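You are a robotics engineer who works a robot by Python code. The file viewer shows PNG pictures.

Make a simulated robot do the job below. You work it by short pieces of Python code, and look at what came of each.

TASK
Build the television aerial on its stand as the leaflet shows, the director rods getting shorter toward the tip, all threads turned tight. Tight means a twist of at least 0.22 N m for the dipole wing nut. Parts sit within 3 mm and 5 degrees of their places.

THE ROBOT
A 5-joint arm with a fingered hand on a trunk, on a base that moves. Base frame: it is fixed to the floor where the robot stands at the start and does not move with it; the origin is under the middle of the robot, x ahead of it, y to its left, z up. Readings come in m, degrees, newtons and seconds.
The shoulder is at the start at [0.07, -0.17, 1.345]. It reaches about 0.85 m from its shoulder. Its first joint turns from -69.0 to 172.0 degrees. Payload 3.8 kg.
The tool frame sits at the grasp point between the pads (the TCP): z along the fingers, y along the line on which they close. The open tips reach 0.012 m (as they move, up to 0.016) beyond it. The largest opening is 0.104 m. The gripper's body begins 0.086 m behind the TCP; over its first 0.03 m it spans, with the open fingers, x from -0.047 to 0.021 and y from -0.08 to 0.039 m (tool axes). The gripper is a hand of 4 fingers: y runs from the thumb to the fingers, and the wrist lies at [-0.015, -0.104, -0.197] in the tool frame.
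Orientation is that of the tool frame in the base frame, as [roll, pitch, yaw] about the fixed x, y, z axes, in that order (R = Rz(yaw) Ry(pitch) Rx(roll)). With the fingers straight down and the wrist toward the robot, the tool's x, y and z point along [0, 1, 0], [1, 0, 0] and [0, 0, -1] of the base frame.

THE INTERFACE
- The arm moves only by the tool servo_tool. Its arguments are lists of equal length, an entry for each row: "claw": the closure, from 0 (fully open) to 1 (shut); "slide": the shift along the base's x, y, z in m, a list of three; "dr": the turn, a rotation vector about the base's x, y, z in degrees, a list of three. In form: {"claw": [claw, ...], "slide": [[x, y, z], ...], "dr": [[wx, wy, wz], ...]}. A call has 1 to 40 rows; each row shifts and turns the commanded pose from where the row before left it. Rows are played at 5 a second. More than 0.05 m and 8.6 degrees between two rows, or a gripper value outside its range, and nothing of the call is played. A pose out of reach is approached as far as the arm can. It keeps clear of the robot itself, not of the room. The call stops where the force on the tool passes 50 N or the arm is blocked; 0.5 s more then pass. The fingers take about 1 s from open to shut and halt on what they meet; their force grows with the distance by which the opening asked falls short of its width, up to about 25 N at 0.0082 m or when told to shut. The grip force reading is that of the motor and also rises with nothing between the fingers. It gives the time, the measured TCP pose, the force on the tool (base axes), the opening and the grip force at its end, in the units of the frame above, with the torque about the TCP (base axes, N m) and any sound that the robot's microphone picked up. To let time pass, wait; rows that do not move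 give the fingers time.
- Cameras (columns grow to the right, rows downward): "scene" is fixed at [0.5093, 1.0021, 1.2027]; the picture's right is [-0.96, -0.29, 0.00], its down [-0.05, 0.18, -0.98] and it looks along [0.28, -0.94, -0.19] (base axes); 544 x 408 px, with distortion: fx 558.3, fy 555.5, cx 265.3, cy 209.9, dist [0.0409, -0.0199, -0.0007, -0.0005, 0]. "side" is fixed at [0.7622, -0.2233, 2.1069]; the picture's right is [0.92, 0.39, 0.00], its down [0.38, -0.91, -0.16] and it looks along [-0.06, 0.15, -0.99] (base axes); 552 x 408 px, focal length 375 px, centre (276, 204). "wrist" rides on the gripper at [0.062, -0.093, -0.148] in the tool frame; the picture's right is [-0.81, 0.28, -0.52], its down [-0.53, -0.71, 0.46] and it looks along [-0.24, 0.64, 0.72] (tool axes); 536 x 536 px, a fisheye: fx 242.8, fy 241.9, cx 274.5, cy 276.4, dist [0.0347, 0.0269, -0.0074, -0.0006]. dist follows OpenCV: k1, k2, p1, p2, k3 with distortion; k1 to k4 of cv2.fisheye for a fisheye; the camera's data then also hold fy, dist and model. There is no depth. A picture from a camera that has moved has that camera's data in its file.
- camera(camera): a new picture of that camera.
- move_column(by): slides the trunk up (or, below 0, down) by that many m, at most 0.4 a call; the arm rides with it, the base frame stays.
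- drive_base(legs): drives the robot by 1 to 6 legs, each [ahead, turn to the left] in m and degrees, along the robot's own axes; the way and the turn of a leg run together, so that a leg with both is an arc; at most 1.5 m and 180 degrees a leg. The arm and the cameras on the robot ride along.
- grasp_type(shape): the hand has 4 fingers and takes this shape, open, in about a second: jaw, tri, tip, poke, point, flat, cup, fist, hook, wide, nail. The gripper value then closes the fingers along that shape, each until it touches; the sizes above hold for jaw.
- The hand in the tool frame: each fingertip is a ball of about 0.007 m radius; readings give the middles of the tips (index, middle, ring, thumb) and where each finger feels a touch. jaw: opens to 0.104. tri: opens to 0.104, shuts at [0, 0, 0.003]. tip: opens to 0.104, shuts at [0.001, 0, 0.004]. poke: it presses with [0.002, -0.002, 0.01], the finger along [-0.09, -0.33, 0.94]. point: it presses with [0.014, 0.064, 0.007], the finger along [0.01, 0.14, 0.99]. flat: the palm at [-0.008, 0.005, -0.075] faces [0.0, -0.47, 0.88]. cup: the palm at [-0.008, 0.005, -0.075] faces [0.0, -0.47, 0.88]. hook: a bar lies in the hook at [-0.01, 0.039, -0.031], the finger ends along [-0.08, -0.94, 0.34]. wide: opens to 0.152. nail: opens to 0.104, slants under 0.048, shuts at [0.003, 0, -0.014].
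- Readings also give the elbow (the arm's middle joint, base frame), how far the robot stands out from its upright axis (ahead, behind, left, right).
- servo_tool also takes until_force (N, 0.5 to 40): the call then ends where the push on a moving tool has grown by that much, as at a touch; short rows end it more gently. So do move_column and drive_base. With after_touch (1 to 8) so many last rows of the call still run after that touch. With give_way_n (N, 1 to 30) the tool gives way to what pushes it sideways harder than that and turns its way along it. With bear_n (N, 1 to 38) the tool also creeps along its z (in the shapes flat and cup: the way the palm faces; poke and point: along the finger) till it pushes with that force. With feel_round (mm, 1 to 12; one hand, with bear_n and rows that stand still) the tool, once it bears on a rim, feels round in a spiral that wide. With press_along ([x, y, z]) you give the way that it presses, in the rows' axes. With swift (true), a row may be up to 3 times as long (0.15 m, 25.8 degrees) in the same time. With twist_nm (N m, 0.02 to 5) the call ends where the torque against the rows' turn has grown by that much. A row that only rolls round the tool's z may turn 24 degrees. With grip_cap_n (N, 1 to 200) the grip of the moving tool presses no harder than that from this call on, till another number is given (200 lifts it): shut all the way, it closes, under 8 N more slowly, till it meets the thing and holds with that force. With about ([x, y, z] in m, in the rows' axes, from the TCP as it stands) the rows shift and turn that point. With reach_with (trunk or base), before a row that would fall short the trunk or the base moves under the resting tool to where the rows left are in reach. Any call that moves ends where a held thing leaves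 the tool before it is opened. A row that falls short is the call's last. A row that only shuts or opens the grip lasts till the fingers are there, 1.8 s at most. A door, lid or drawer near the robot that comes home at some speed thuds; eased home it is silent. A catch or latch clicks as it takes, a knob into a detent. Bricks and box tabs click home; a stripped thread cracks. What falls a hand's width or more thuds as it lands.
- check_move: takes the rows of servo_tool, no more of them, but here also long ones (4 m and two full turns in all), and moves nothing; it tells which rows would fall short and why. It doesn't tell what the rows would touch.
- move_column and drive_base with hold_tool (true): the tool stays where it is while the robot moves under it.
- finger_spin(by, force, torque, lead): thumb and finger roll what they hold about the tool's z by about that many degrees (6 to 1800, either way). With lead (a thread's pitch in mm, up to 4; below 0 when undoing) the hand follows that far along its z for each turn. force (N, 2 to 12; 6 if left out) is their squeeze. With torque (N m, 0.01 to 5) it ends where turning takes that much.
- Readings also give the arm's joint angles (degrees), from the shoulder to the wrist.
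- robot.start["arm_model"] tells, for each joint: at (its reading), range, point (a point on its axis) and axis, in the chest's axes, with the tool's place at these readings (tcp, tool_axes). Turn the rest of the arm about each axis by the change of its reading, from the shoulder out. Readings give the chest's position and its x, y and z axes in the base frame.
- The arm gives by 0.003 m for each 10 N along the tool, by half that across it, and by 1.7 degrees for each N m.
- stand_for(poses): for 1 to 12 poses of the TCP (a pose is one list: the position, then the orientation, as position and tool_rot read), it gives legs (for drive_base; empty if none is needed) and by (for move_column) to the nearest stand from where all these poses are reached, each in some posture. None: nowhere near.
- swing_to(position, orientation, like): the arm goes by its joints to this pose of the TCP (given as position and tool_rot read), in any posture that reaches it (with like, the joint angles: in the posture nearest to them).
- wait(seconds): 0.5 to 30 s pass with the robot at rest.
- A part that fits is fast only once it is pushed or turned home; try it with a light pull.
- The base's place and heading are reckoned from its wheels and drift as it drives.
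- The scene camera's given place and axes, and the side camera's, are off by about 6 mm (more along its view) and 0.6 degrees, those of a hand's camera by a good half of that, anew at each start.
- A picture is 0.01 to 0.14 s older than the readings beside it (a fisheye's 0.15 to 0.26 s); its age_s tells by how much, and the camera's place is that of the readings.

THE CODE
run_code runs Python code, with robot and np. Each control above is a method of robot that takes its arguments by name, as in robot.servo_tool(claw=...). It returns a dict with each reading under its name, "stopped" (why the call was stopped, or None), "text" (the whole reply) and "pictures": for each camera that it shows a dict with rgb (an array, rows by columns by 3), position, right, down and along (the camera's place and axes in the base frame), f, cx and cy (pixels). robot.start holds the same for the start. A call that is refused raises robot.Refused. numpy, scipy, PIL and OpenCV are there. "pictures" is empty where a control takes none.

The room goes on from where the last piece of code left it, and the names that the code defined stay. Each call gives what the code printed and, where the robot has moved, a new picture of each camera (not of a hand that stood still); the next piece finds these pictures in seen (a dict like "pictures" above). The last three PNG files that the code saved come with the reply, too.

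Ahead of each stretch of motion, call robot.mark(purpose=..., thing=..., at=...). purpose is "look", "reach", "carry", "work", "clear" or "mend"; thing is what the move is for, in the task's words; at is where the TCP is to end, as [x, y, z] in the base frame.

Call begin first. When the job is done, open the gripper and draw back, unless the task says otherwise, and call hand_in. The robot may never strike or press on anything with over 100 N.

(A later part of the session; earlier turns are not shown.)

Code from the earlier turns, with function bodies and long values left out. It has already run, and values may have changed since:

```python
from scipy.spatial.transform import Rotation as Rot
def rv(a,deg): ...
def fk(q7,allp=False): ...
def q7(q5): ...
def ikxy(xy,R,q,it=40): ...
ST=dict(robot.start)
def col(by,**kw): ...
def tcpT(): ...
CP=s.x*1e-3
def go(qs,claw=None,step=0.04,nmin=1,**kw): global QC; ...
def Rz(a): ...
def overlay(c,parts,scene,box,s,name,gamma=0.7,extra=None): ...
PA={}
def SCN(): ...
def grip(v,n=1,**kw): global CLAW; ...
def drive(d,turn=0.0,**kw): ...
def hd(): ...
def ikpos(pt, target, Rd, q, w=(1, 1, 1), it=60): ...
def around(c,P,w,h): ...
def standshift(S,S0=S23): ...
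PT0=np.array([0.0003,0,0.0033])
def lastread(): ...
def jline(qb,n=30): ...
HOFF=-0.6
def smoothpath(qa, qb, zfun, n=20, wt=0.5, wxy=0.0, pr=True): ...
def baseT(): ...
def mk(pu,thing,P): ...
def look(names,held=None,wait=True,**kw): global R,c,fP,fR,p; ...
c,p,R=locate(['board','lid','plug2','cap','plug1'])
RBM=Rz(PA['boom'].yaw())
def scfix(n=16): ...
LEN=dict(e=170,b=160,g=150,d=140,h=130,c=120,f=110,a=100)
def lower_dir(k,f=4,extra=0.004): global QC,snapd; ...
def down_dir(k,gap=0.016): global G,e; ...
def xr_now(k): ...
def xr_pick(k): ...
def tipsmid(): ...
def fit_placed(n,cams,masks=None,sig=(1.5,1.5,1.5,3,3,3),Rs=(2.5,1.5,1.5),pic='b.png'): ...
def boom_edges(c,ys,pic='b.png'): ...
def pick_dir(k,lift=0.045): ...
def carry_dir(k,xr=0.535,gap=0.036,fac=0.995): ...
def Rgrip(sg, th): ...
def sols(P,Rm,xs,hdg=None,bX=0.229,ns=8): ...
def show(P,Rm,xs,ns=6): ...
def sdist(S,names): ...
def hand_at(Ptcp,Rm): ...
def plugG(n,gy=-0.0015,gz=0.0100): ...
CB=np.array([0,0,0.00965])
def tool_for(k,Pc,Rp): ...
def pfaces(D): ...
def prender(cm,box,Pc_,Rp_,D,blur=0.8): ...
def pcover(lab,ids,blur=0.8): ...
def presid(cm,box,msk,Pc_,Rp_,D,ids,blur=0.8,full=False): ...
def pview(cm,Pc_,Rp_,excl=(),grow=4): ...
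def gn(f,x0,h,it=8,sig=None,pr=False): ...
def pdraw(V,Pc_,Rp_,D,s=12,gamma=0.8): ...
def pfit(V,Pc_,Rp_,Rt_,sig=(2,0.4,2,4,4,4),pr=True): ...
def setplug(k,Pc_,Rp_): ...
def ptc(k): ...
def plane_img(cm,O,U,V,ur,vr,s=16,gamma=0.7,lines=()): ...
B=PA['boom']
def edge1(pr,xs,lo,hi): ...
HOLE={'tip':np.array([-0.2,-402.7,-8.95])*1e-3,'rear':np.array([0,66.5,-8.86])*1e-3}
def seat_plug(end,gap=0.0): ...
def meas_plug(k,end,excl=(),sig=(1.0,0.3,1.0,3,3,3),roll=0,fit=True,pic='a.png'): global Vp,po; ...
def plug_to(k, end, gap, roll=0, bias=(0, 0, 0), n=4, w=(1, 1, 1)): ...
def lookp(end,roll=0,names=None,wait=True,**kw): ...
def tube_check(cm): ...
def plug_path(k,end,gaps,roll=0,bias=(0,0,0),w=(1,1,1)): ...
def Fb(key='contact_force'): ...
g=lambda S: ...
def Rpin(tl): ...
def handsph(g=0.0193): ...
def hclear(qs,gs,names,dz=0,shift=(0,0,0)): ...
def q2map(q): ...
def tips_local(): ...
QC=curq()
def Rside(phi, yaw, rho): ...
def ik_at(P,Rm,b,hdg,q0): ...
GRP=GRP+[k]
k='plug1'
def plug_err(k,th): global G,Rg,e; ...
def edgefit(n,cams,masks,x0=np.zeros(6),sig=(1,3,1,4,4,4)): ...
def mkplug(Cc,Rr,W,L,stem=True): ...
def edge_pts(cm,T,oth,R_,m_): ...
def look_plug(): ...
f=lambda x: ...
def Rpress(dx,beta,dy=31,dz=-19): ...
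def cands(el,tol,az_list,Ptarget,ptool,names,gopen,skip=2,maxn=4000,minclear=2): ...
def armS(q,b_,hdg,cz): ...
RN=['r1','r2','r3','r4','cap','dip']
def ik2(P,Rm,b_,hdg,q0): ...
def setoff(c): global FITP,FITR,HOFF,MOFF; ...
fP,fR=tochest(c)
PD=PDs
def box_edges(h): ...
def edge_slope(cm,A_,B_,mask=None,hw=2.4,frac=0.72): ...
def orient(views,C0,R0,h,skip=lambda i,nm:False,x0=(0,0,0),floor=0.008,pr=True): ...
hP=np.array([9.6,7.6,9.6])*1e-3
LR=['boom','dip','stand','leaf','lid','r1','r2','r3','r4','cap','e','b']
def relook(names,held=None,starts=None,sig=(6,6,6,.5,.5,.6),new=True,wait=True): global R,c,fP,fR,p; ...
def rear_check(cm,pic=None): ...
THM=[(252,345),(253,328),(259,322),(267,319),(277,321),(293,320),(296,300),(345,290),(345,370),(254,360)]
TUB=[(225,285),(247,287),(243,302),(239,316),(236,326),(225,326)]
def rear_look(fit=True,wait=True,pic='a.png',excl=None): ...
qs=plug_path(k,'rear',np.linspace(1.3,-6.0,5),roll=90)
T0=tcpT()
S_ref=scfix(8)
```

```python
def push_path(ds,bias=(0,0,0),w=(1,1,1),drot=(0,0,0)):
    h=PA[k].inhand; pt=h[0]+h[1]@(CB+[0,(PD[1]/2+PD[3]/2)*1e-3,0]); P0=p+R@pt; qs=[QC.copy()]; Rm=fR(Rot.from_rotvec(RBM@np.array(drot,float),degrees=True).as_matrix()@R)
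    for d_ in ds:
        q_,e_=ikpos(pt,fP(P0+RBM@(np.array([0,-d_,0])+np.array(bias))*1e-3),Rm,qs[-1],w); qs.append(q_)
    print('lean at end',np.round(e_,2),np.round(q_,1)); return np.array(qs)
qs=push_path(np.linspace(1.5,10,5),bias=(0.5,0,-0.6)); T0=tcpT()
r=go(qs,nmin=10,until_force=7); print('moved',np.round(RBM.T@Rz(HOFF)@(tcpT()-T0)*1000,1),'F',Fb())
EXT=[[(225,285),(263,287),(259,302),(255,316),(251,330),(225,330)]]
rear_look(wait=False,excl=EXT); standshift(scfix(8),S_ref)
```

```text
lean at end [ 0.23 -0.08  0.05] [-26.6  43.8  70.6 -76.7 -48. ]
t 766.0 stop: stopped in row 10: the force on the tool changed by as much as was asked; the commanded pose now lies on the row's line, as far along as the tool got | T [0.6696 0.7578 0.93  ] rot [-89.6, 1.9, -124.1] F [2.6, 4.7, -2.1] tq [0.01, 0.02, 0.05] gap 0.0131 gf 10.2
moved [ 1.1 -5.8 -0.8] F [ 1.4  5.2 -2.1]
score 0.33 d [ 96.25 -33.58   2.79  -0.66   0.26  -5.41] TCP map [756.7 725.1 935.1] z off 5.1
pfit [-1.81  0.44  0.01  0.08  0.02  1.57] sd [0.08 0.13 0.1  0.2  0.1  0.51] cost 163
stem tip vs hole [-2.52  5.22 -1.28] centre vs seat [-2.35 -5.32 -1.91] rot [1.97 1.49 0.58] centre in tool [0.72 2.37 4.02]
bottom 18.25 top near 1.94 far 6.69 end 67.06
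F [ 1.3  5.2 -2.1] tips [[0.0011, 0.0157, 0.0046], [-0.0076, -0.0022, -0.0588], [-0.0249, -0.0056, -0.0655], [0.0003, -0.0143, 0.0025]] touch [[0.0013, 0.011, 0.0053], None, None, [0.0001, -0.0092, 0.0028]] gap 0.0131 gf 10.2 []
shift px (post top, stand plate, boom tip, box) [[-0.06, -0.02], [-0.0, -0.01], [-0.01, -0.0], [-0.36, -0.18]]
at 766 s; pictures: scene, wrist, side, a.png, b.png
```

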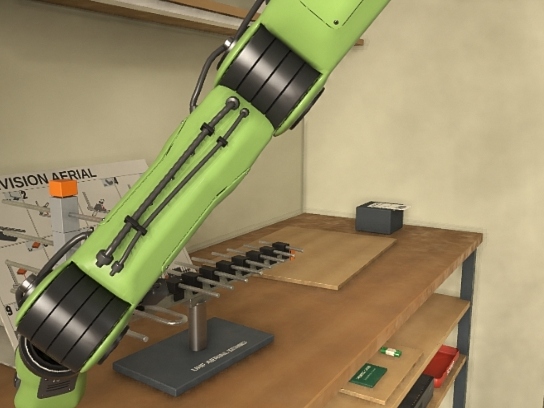

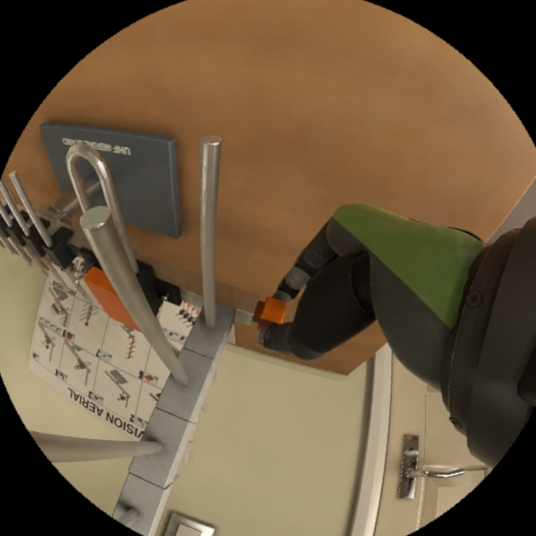

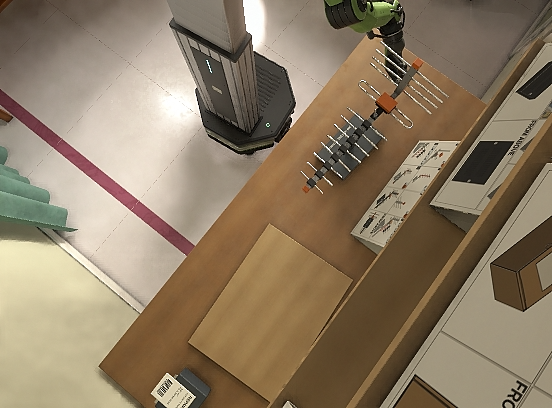

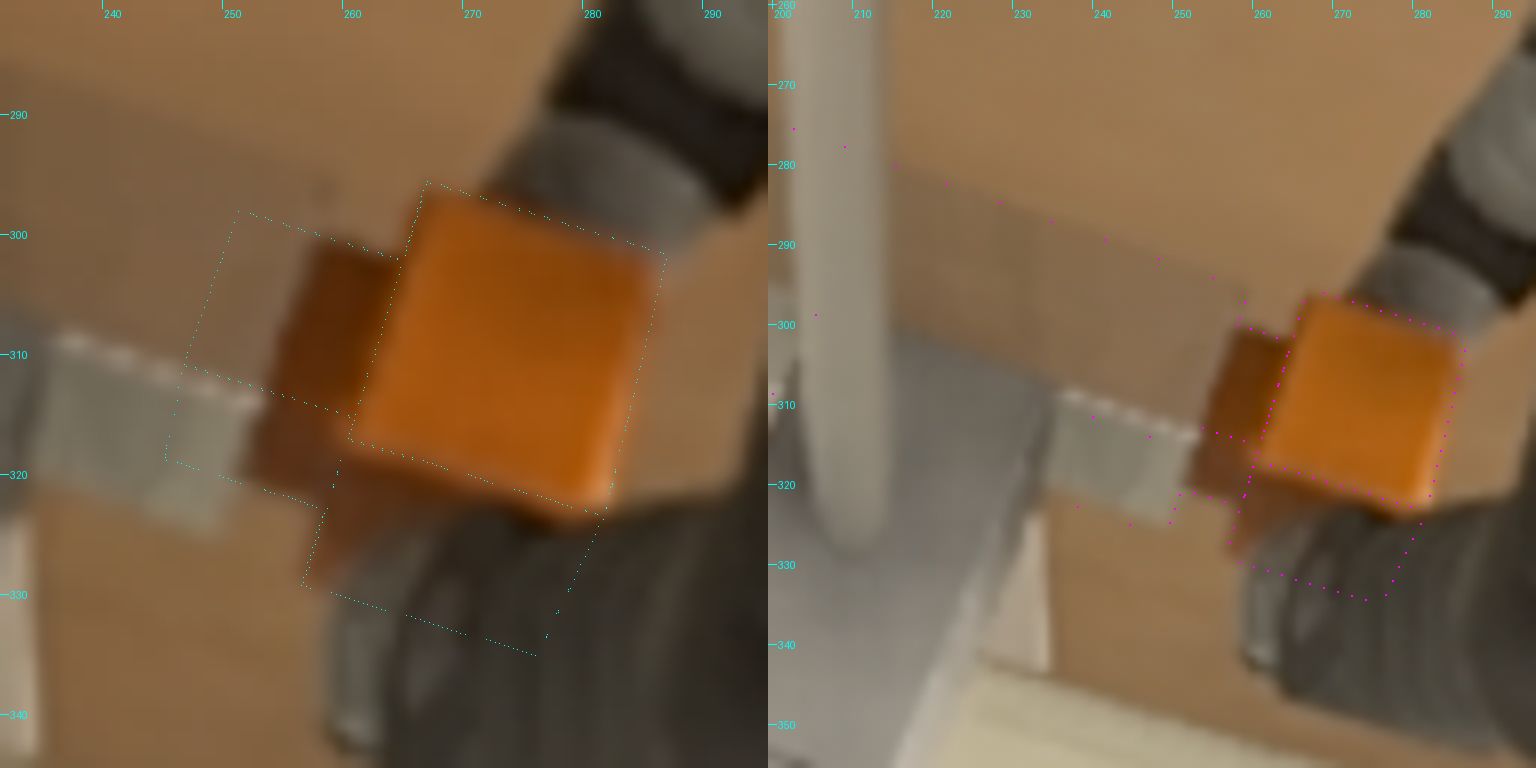

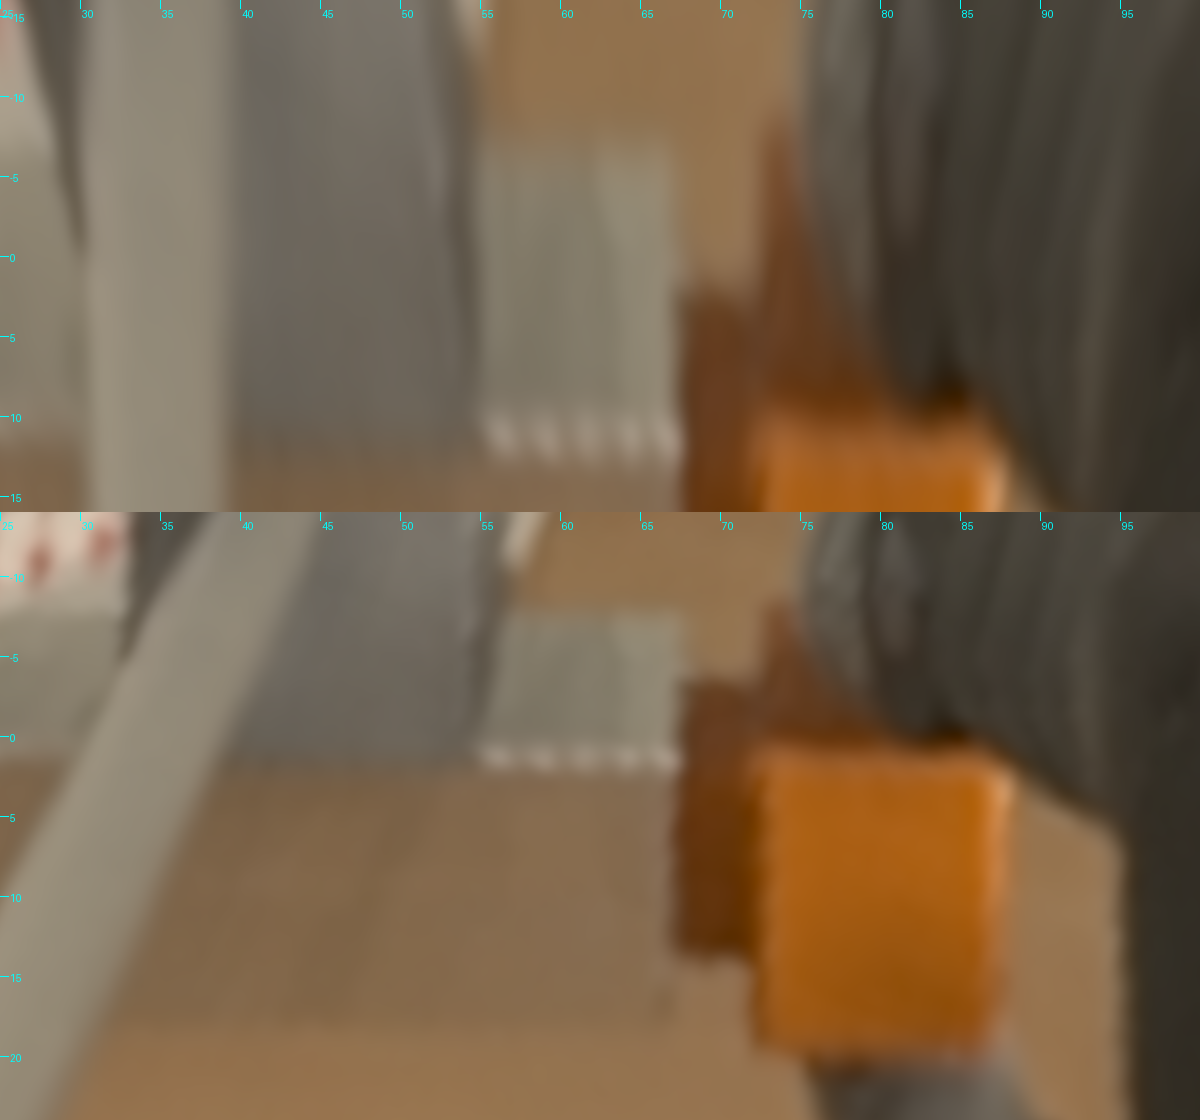

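```python
qs=push_path(np.linspace(2,12.5,5),bias=(0.6,0,-0.8)); T0=tcpT()
grip(1.0,1,grip_cap_n=24); print(Fb())
r=go(qs,nmin=8,until_force=12); print('moved',np.round(RBM.T@Rz(HOFF)@(tcpT()-T0)*1000,1),'F',Fb()); lastread()
standshift(scfix(8),S_ref)
rear_look(wait=False,excl=EXT,fit=False)
```

```text
lean at end [ 0.24 -0.09  0.05] [-28.1  43.9  71.3 -76.4 -46.9]
t 766.6 stop: None | T [0.6697 0.7577 0.9302] rot [-89.5, 1.8, -124.0] F [1.6, 4.9, -0.2] tq [0.04, 0.06, 0.01] gap 0.0126 gf 23.9
tips [[0.0004, 0.0147, 0.0032], [-0.0078, -0.0034, -0.0581], [-0.0249, -0.0056, -0.0655], [-0.0006, -0.0124, 0.0031]] touch [[0.0003, 0.0112, 0.0039], None, None, [0.0001, -0.0091, 0.0034]]
[ 0.4  5.1 -0.2]
t 768.5 stop: None | T [0.6695 0.7527 0.9309] rot [-89.4, 1.9, -124.1] F [4.3, 12.8, -0.4] tq [0.02, -0.01, 0.01] gap 0.012 gf 23.9
joints off plan [ 0.7766  0.005  -0.2541 -0.2308 -0.3766]
moved [-0.2 -5.1  0.9] F [ 1.  13.5 -0.4]
F [ 0.8 13.5 -0.4] tips [[0.0004, 0.0147, 0.0032], [-0.0086, -0.0021, -0.0589], [-0.0248, -0.0055, -0.0657], [-0.0006, -0.0131, 0.003]] touch [[-0.0001, 0.0119, 0.0043], None, None, [-0.0011, -0.0084, 0.003]] gap 0.012 gf 23.9 ['heard: snap']
shift px (post top, stand plate, boom tip, box) [[-0.05, -0.04], [-0.01, -0.01], [-0.01, -0.01], [-0.1, 0.01]]
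score 0.33 d [ 95.91 -33.43   4.07  -0.58   0.09  -5.45] TCP map [756.6 719.1 935.4] z off 4.5
stem tip vs hole [-2.97 11.16 -1.01] centre vs seat [-2.77  0.62 -1.62] rot [1.9  1.81 0.66] centre in tool [0.72 2.37 4.02]
bottom 18.25 top near 1.81 far 7.06 end 67.38
F [ 0.8 13.5 -0.4] tips [[0.0004, 0.0147, 0.0032], [-0.0086, -0.0021, -0.0589], [-0.0248, -0.0055, -0.0657], [-0.0006, -0.0131, 0.003]] touch [[-0.0001, 0.0119, 0.0043], None, None, [-0.0011, -0.0084, 0.003]] gap 0.012 gf 23.9 ['heard: snap']
at 769 s; pictures: scene, wrist, side, a.png, b.png
```

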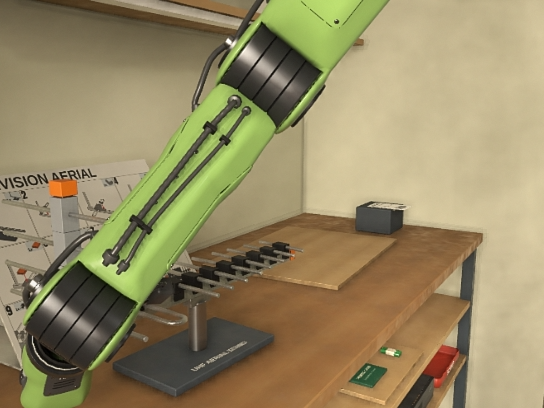

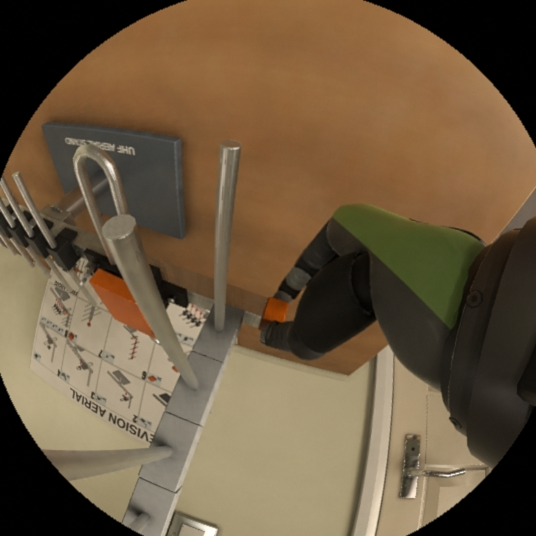

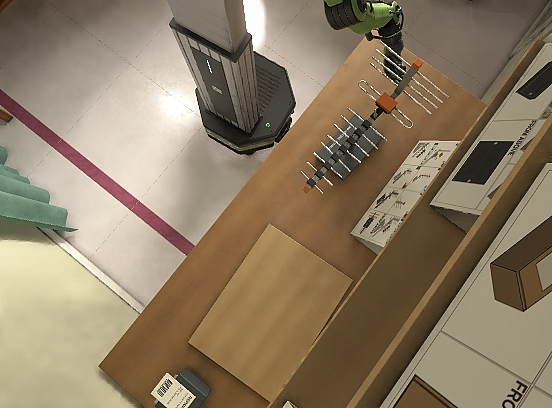

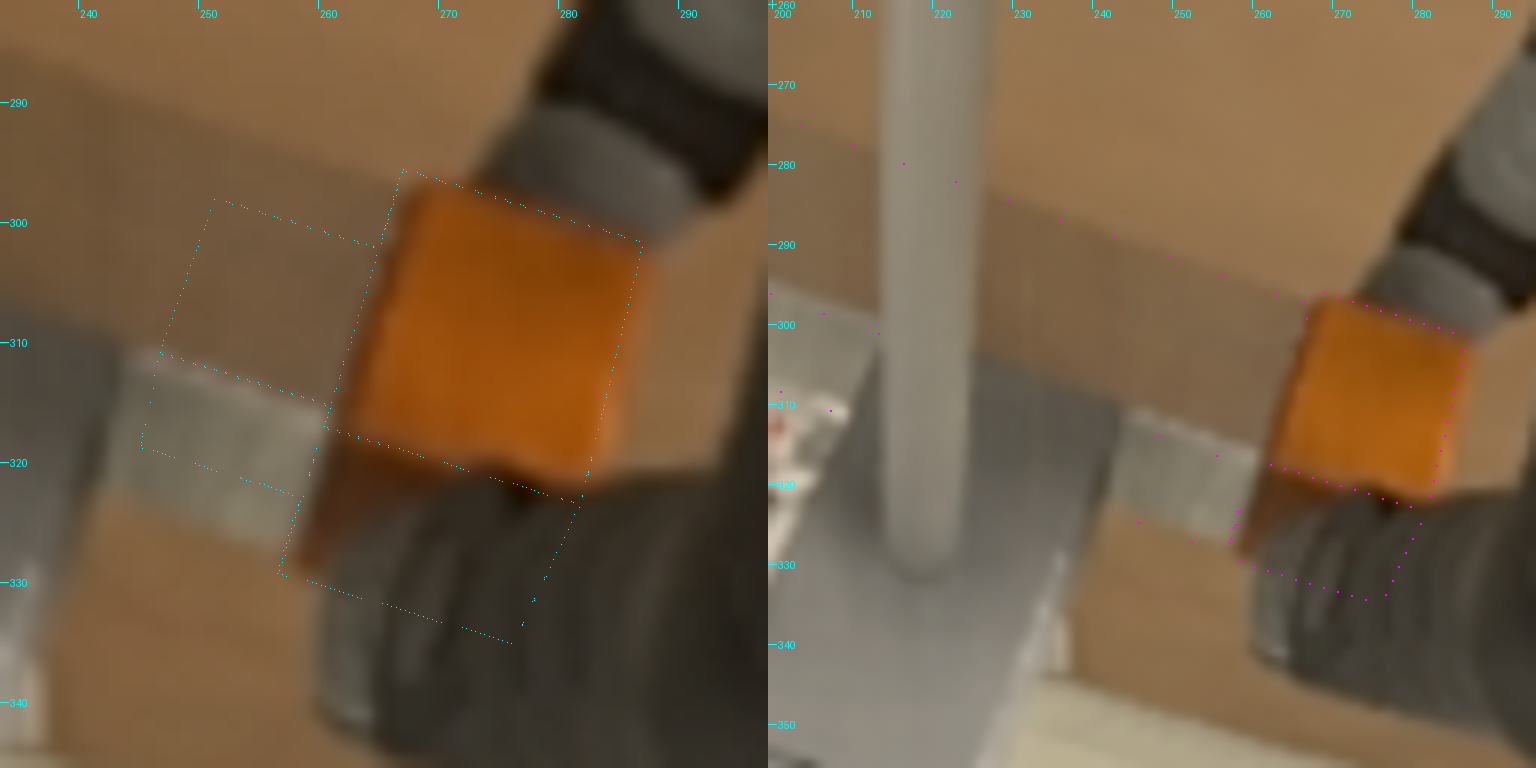

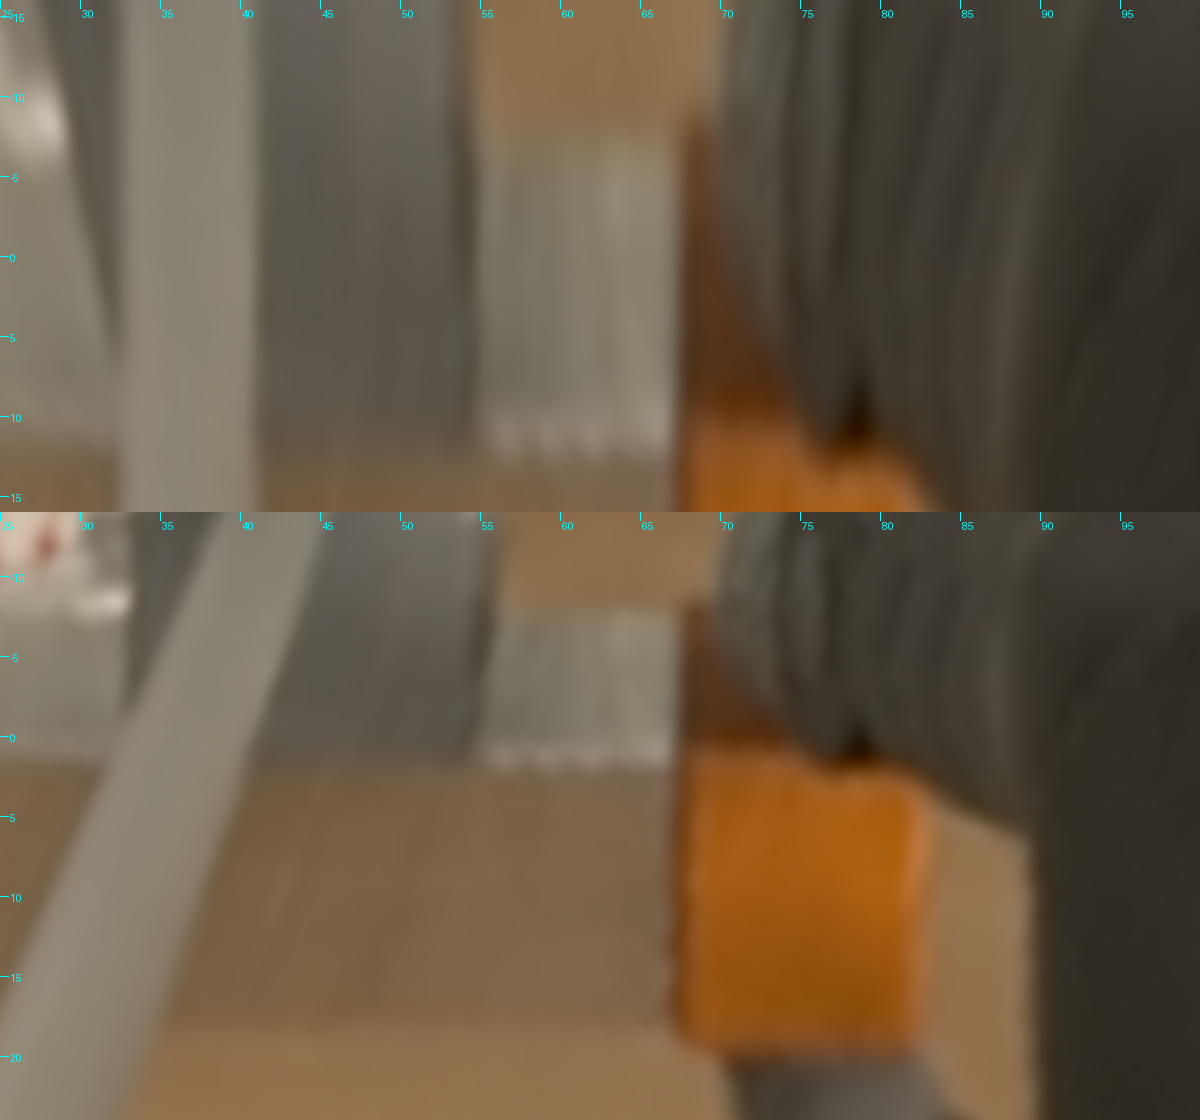

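```python
mk('clear','boom end plug',p+RBM@[-0.08,0.05,0.0])
pc_,Rc_=fk(q7(QC)); back=fP(p+RBM@[0,0.0065,0])-fP(p)
q1,_=ikpos(np.zeros(3),pc_+back,Rc_,QC,(1,1,1)); r=go(np.array([QC,q1]),nmin=2); print(Fb())
grip(0.70,2,grip_cap_n=8); print(Fb()); PA[k].inhand=None
Ps,Rs_=seat_plug('rear'); PA[k].R=Rs_@rv([0,1,0],90); PA[k].t=Ps-PA[k].R@CB; GRP=GRP+[k]
pc_,Rc_=fk(q7(QC)); qs=[QC.copy()]
for d_ in (0.015,0.03,0.045):
    q_,e_=ikpos(np.zeros(3),pc_-Rc_[:,2]*d_+fR(np.eye(3))@RBM@[0,d_*0.3,0]*0+ (fP(p+RBM@[0,d_*0.3,0])-fP(p)),Rc_,qs[-1],(1,1,1)); qs.append(q_)
print(np.round(qs[-1],1),np.round(e_,1)); r=go(np.array(qs),nmin=3); assert r['stopped'] is None
relook(LR,starts=[(0,0,0),(2,0,1),(-2,0,-1)]); cR=c; rear_check(c,'b.png')
overlay(c,[PA[k],B],SCN(),around(c,PA[k].w(CB),90,90),10,'a.png'); standshift(scfix(8),S_ref)
```

```text
t 769.1 stop: None | T [0.6698 0.7533 0.9302] rot [-89.3, 1.8, -124.3] F [1.8, 6.1, -1.3] tq [0.02, 0.01, 0.03] gap 0.0121 gf 24.0
[ 0.2  6.4 -1.3]
t 771.5 stop: None | T [0.6696 0.7539 0.9305] rot [-89.4, 1.8, -124.4] F [0.0, 0.1, -0.3] tq [0.02, -0.02, 0.02] gap 0.0327 gf 0.1
tips [[-0.0003, 0.0228, 0.0041], [-0.0089, -0.0044, -0.0478], [-0.0245, -0.0073, -0.056], [0.0, -0.0245, 0.0025]] touch None
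[-0.   0.1 -0.3]
[-23.3  41.6  75.6 -83.3 -49.8] [-2.5  0.8 -0.5]
t 772.7 stop: None | T [0.6258 0.7793 0.9298] rot [-91.8, 0.9, -125.4] F [0.5, -0.5, -0.2] tq [0.02, -0.01, 0.01] gap 0.0327 gf 0.1
score 0.37 d [ 97.19 -29.35   4.03  -0.48   0.06  -5.15] TCP map [715.7 750.5 935.9] z off 6.1
bottom 17.94 top near 1.5 far 7.62 end 66.88
shift px (post top, stand plate, boom tip, box) [[-0.07, -0.04], [0.07, -0.04], [0.01, -0.01], [0.08, -0.24]]
at 773 s; pictures: scene, wrist, side, b.png, a.png
```

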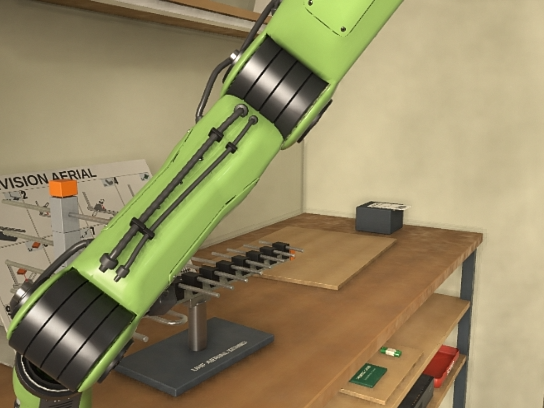

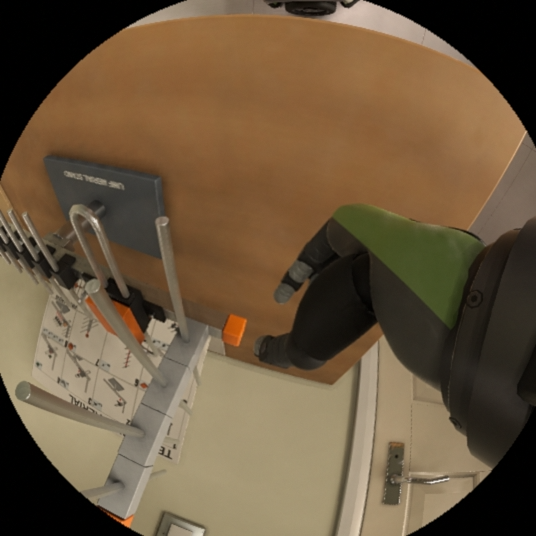

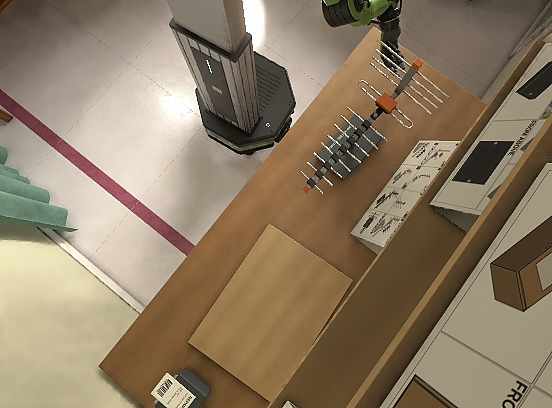

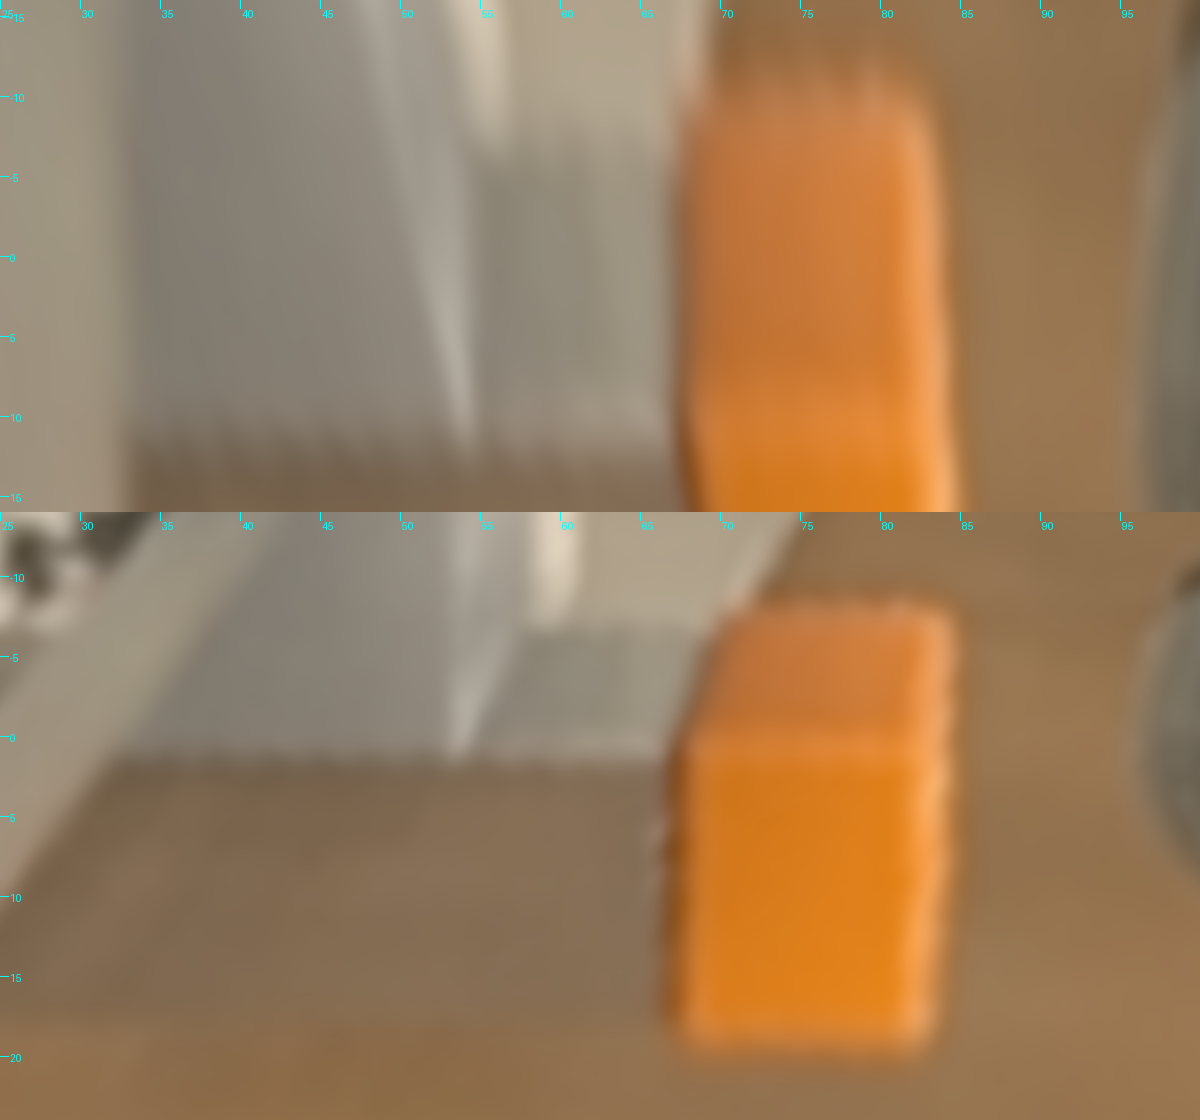

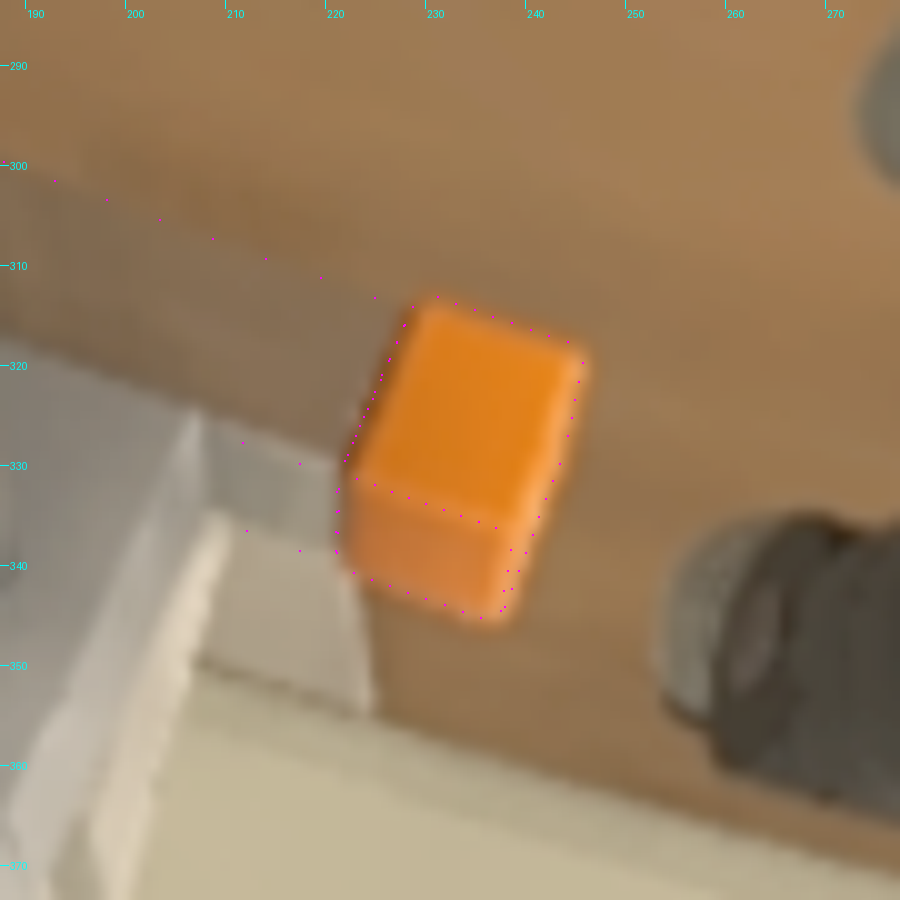

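```python
orient([(cR,None,(0,0,0))],PA['plug1'].w(CB),RBM,hP)
b0=baseT(); hh=hd(); print(b0,hh); Pt,Rt=seat_plug('tip')
for bY in (-0.02,-0.06,-0.10,-0.14):
    b_=np.array([b0[0]-(bY-b0[1])*np.tan(np.radians(hh-90)),bY]); print(np.round(b_,3))
    for th in (0,8):
        Rl=Rt@Rgrip(1,th); cam=Rl@CP; Pl=Pt+RBM@np.array([0,-(RBM.T@cam)[1],0])
        print('    th',th,'cam off',np.round(RBM.T@cam*1000),'look',ik_at(Pl,Rl,b_,hh,[-20,40,95,-90,100]),'pinch',ik_at(Pt,Rl,b_,hh,[-10,40,95,-90,100]))
```

```text
rot [ -5.1  -29.01  -3.69] total 29.69 sd [0.25 3.3  0.38] [(0, 'x-+', 14.7, 1.2), (0, 'x++', 0.3, 0.5), (0, 'y--', -0.5, 0.5), (0, 'y-+', 1.0, 7.3), (0, 'y++', -3.1, 2.5), (0, 'z--', -0.1, 0.6), (0, 'z-+', 0.3, 0.6)]
[0.1234 0.5667 1.4607] 98.42490677736217
[ 0.21 -0.02]
    th 0 cam off [-92.  59. 141.] look ok [-37  39  84 -62 123] cz 1.561 pinch ok [-25  37  75 -62 115] cz 1.574
    th 8 cam off [-92.  38. 148.] look ok [-46  47  95 -62 137] cz 1.513 pinch ok [-36  43  87 -61 129] cz 1.532
[ 0.216 -0.06 ]
    th 0 cam off [-92.  59. 141.] look ok [-30  38  81 -64 118] cz 1.564 pinch ok [-19  36  73 -65 112] cz 1.566
    th 8 cam off [-92.  38. 148.] look ok [-37  43  90 -63 129] cz 1.525 pinch ok [-28  41  84 -63 123] cz 1.535
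[ 0.222 -0.1  ]
    th 0 cam off [-92.  59. 141.] look ok [-24  37  79 -67 114] cz 1.560 pinch ok [-14  36  72 -69 108] cz 1.553
    th 8 cam off [-92.  38. 148.] look ok [-29  41  87 -66 123] cz 1.528 pinch ok [-21  39  81 -66 118] cz 1.531
[ 0.228 -0.14 ]
    th 0 cam off [-92.  59. 141.] look ok [-18  36  78 -71 111] cz 1.549 pinch ok [ -8  36  72 -73 105] cz 1.532
    th 8 cam off [-92.  38. 148.] look ok [-22  39  84 -69 119] cz 1.523 pinch ok [-15  38  80 -70 114] cz 1.518
at 773 s; pictures: none, as the robot has not moved
```

```python
def Rflat(yaw): return RBM@Rz(yaw)@np.c_[[0,-1.,0],[0,0,-1.],[1.,0,0]]
for yaw in (-10,0,8):
    Rl=Rflat(yaw); S=handsph(0.034); S[:,:3]=Pt+(S[:,:3]-PT0)@Rl.T; print('yaw',yaw,'cam',np.round(RBM.T@Rl@(CP-PT0)*1000),{n:v for n,v in sdist(S,['a','f','c','h','boom']).items()})
    for bY in (0.10,0.04,-0.02,-0.08,-0.14):
        b_=np.array([b0[0]-(bY-b0[1])*np.tan(np.radians(hh-90)),bY]); print('     ',np.round(b_,3),ik2(Pt,Rl,b_,hh,None))
```

```text
yaw -10 cam [-153.  -32.   92.] {'a': (-27.7, 19), 'f': (-2.3, 19), 'c': (35.0, 19), 'h': (72.8, 19), 'boom': (9.6, 1)}
      [0.192 0.1  ] [([-48, 49, 113, -98, -39], 1.373, 273.0)]
      [0.201 0.04 ] [([-37, 48, 111, -105, -48], 1.36, 273.0)]
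      [ 0.21 -0.02] [([-26, 47, 111, -112, -56], 1.329, 273.0)]
      [ 0.219 -0.08 ] []
      [ 0.228 -0.14 ] []
yaw 0 cam [-145.  -58.   92.] {'a': (-16.2, 19), 'f': (14.1, 19), 'c': (51.3, 19), 'h': (89.1, 19), 'boom': (9.7, 1)}
      [0.192 0.1  ] [([-62, 60, 123, -97, -31], 1.334, 298.5)]
      [0.201 0.04 ] [([-47, 55, 120, -102, -44], 1.333, 298.5)]
      [ 0.21 -0.02] [([-34, 52, 118, -108, -56], 1.315, 298.5)]
      [ 0.219 -0.08 ] []
      [ 0.228 -0.14 ] []
yaw 8 cam [-135.  -78.   92.] {'a': (-4.6, 19), 'f': (27.0, 19), 'c': (64.4, 19), 'h': (102.2, 19), 'boom': (9.7, 1)}
      [0.192 0.1  ] []
      [0.201 0.04 ] [([-57, 64, 126, -98, -38], 1.313, 318.1)]
      [ 0.21 -0.02] [([-42, 58, 123, -103, -53], 1.304, 318.1)]
      [ 0.219 -0.08 ] [([-27, 55, 121, -109, -65], 1.277, 318.1)]
      [ 0.228 -0.14 ] []
at 773 s; pictures: none, as the robot has not moved
```

```python
for n in 'ebgdhcfa': pass
def sdist(S,names):
    out={}
    for n in names:
        P_=PA[n]; L=(S[:,:3]-P_.t)@P_.R; d=np.full(len(S),9.)
        for b in P_.boxes:
            lo,hi=np.array(b)[::2],np.array(b)[1::2]; d=np.minimum(d,np.linalg.norm(np.maximum(0,np.maximum(lo-L,L-hi)),axis=1))
        rods=[np.array(r_) for r_ in P_.rods]
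        if len(n)==1: hl=LEN[n]/2000; rods=[np.array([-hl,0,0.0225,hl,0,0.0225,0.003])]
        if n=='dip': rods.append(np.array([-0.108,-0.008,0.013,-0.108,0.008,0.013,0.006]))
        for r_ in rods:
            a_,b_=r_[:3],r_[3:6]; t=np.clip((L-a_)@(b_-a_)/((b_-a_)@(b_-a_)),0,1); d=np.minimum(d,np.linalg.norm(L-a_-t[:,None]*(b_-a_),axis=1)-r_[6])
        i=np.argmin(d-S[:,3]); out[n]=(round(float((d-S[:,3])[i]*1000),1),int(i))
    return out
ALL=RN+list('ebgdhcfa')+['boom','plug1','plug2']
bT=np.array([b0[0]-(0.04-b0[1])*np.tan(np.radians(hh-90)),0.04]); Rl=Rflat(2)
xy=(Rz(-hh)@(Pt-Rl@PT0-np.r_[bT,0]))[:2]; qT,zT=ikxy(xy,Rz(-hh)@Rl,np.array([-47,55,120,-102,-44.]),it=80); czT=Pt[2]-zT-0.005; print(np.round(qT,1),xy,czT)
pT_,RT_=fk(q7(qT)); qL,e_=ikpos(np.zeros(3),pT_-RT_[:,2]*0.04,RT_,qT,(1,1,1)); print('look',np.round(qL,1),np.round(e_,1))
qD,e_=ikpos(np.zeros(3),pT_-RT_[:,2]*0.085+[0.02,0,-0.03],RT_,qL,(0.3,1,1)); print('drive',np.round(qD,1),np.round(e_,1))
z0=fk(q7(QC))[0][2]; zd=fk(q7(qD))[0][2]
qs=smoothpath(QC,qD,lambda t:z0-0.005,wt=0,wxy=0.1,pr=False); print(np.round([B.l(q2map(q_)[0])*1000 for q_ in qs[::4]]).tolist()); print(min((v,n) for n,v in hclear(qs,[0.034]*len(qs),ALL).items()),hclear(qs,[0.034]*len(qs),RN))
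def sweep(q_,ba,bb,cza,czb,hdg):
    worst=(999,)
    for s_ in np.linspace(0,1,40):
        b_=ba+(bb-ba)*s_; cz=cza+(czb-cza)*s_; p_,R_=fk(q7(q_)); S=handsph(0.034); S[:,:3]=(p_+S[:,:3]@R_.T)@Rz(hdg).T+np.r_[b_,cz+0.005]
        S=np.vstack([S,armS(q_,b_,hdg,cz)]); worst=min([worst]+[(v,n) and (v[0],n,v[1]) for n,v in sdist(S,ALL).items()])
    return worst,round(float((S[:,2]-S[:,3]).min()),3)
cz=ST['chest position'][2]; print(sweep(qD,b0[:2],bT,cz,cz,hh),sweep(qL,bT,bT,cz,czT,hh))
```

```text
[ -49.3   57.1  122.6 -101.7  -43.3] [ 0.1167 -0.5381] 1.3250446009564354
look [ -44.7   51.3  127.6 -107.4  -48.7] [-4.3  1.3 -0.7]
drive [ -37.4   41.7  128.1 -106.2  -57.5] [-13.9   0.3  -0.2]
[[-44.0, 104.0, -8.0], [-77.0, 109.0, 11.0], [-111.0, 113.0, 31.0], [-145.0, 117.0, 53.0], [-179.0, 121.0, 74.0], [-213.0, 124.0, 97.0]]
((32.5, 0, 0), 'plug1') {'r1': (48.6, 1, 0), 'r2': (54.7, 1, 0), 'r3': (58.8, 21, 0), 'r4': (73.7, 21, 0), 'cap': (142.5, 1, 5), 'dip': (91.3, 1, 0), 'table': (44.1, 0)}
((46.5, 'r4', 1), 0.993) ((17.8, 'a', 1), 0.881)
at 773 s; pictures: none, as the robot has not moved
```

```python
mk('look','boom end plug',Pt+RBM@[-0.04,0,0])
r=go(qs,step=0.035); assert r['stopped'] is None
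r=drive(-(b0[1]-0.04)/np.sin(np.radians(hh))*0.995); assert r['stopped'] is None
LT=['boom','stand','leaf','a','f','c','h','d','board']
look(LT,sig=(6,6,4,.4,.4,.5)); relook(LT,new=False,starts=[(0,0,0),(-2,0,3),(0,0,-2)]); print(baseT(),hd())
Rl=Rflat(2); Tl=Pt-Rl@PT0-Rl[:,2]*0.04
qL,zL=ikxy(fP(Tl)[:2],fR(Rl@rv([1,0,0],-3)),qL,it=80); dz=fP(Tl)[2]-zL; print(np.round(qL,1),dz)
overlay(c,[PA[n] for n in LT+['plug2']],SCN(),(100,200,436,536),3,'a.png')
```

```text
centred by [ 1.3 -0.3  1.1]
t 775.2 stop: None | T [0.4576 0.7968 1.0362] rot [-103.8, -0.5, -102.7] F [-0.3, 0.5, -0.1] tq [0.01, -0.02, 0.02] gap 0.0327 gf 0.1
t 778.6 stop: None | T [0.5837 0.2727 1.037 ] rot [-103.8, -0.4, -102.8] F [0.9, -0.5, 0.3] tq [-0.05, -0.01, -0.02] gap 0.0327 gf 0.0
base T [0.1773 0.0175 1.4595] heading 103.43
score 0.66 d [ 44.94 -15.17   2.55  -0.44  -0.3   -5.77] TCP map [ 622.8  253.6 1042.3] psi 179.84 tilt [76.11 -3.46]
score 0.66 d [ 44.94 -15.16   2.6   -0.44  -0.31  -5.78] TCP map [ 622.8  253.7 1042.3] z off 5.4
[0.1922 0.0414 1.4603] 97.72476551670786
[ -47.    54.4  128.6 -105.8  -46.2] -0.14482678975964014
at 779 s; pictures: scene, wrist, side, a.png
```

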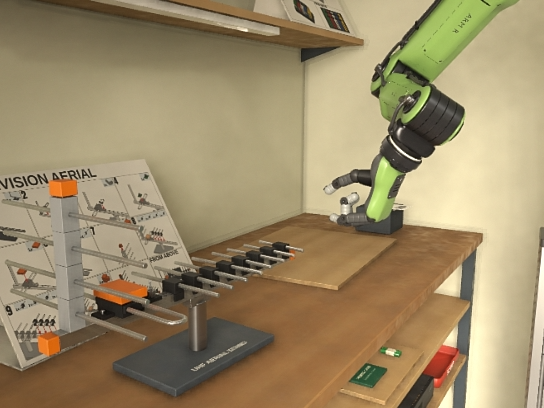

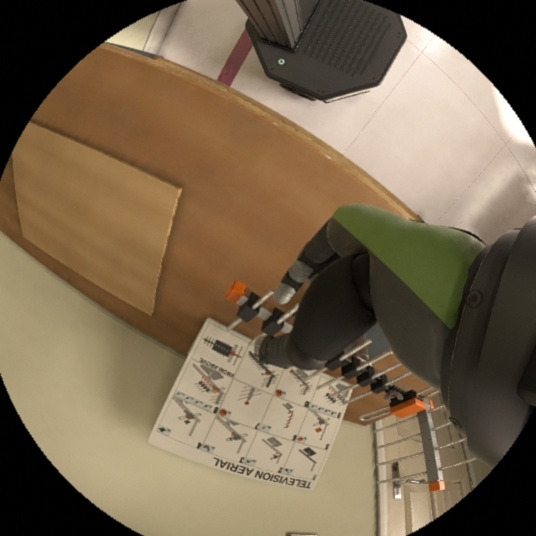

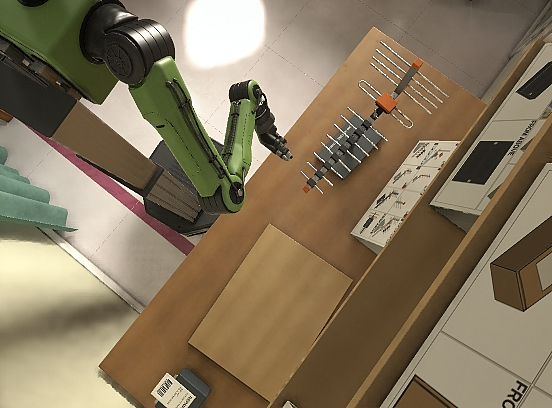

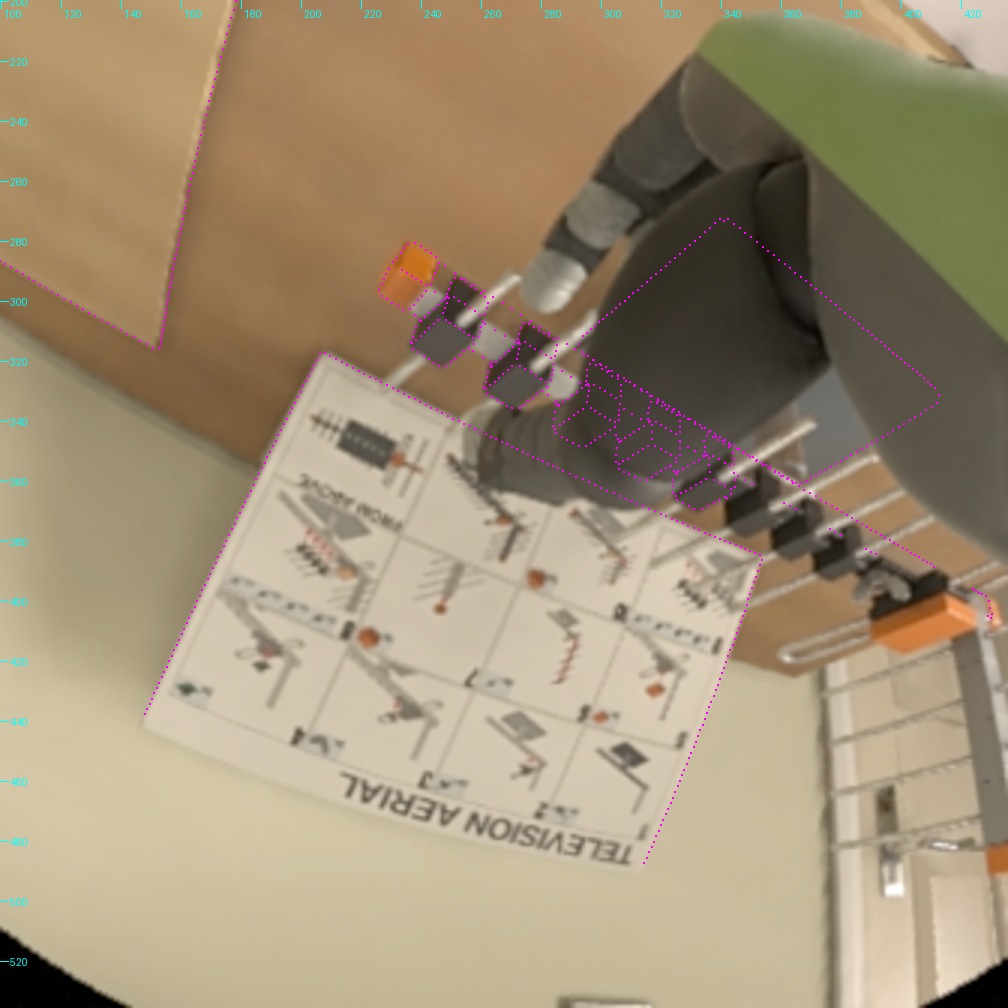

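```python
qs=jline(qL,6); print(min((v,n) for n,v in hclear([qL],[0.034],ALL,dz=dz).items()))
r=go(qs,step=0.035); col(dz+0.003)
relook(LT,starts=[(0,0,0),(-2,0,2),(2,0,-2)]); cL=c; print(np.round(B.l(c['position'])*1000),np.round(B.l(p)*1000))
I1,o1,us,vs=plane_img(c,B.w([-0.0093,0,0]),-RBM[:,1],-RBM[:,2],(375,435),(-16,26),s=22); I1.save('b.png')
overlay(c,[PA['plug2'],B,PA['a']],SCN(),around(c,PA['plug2'].w(CB),70,70),13,'a.png')
```

```text
((18.1, 1, 0), 'a')
t 780.0 stop: None | T [0.64   0.2606 1.0734] rot [-93.3, 0.4, -101.8] F [-0.1, -0.3, 0.2] tq [-0.01, -0.02, -0.02] gap 0.0327 gf 0.0
t 782.1 stop: None | T [0.6389 0.2609 0.9359] rot [-93.3, 0.3, -102.0] F [0.3, 0.2, 0.1] tq [-0.03, 0.0, -0.02] gap 0.0327 gf 0.0
score 0.65 d [ 45.74 -23.94   4.15  -0.54  -0.42  -5.85] TCP map [676.  234.1 938.5] z off 3.0
[-178. -477.   93.] [ -44. -414.   -6.]
at 783 s; pictures: scene, wrist, side, b.png, a.png
```

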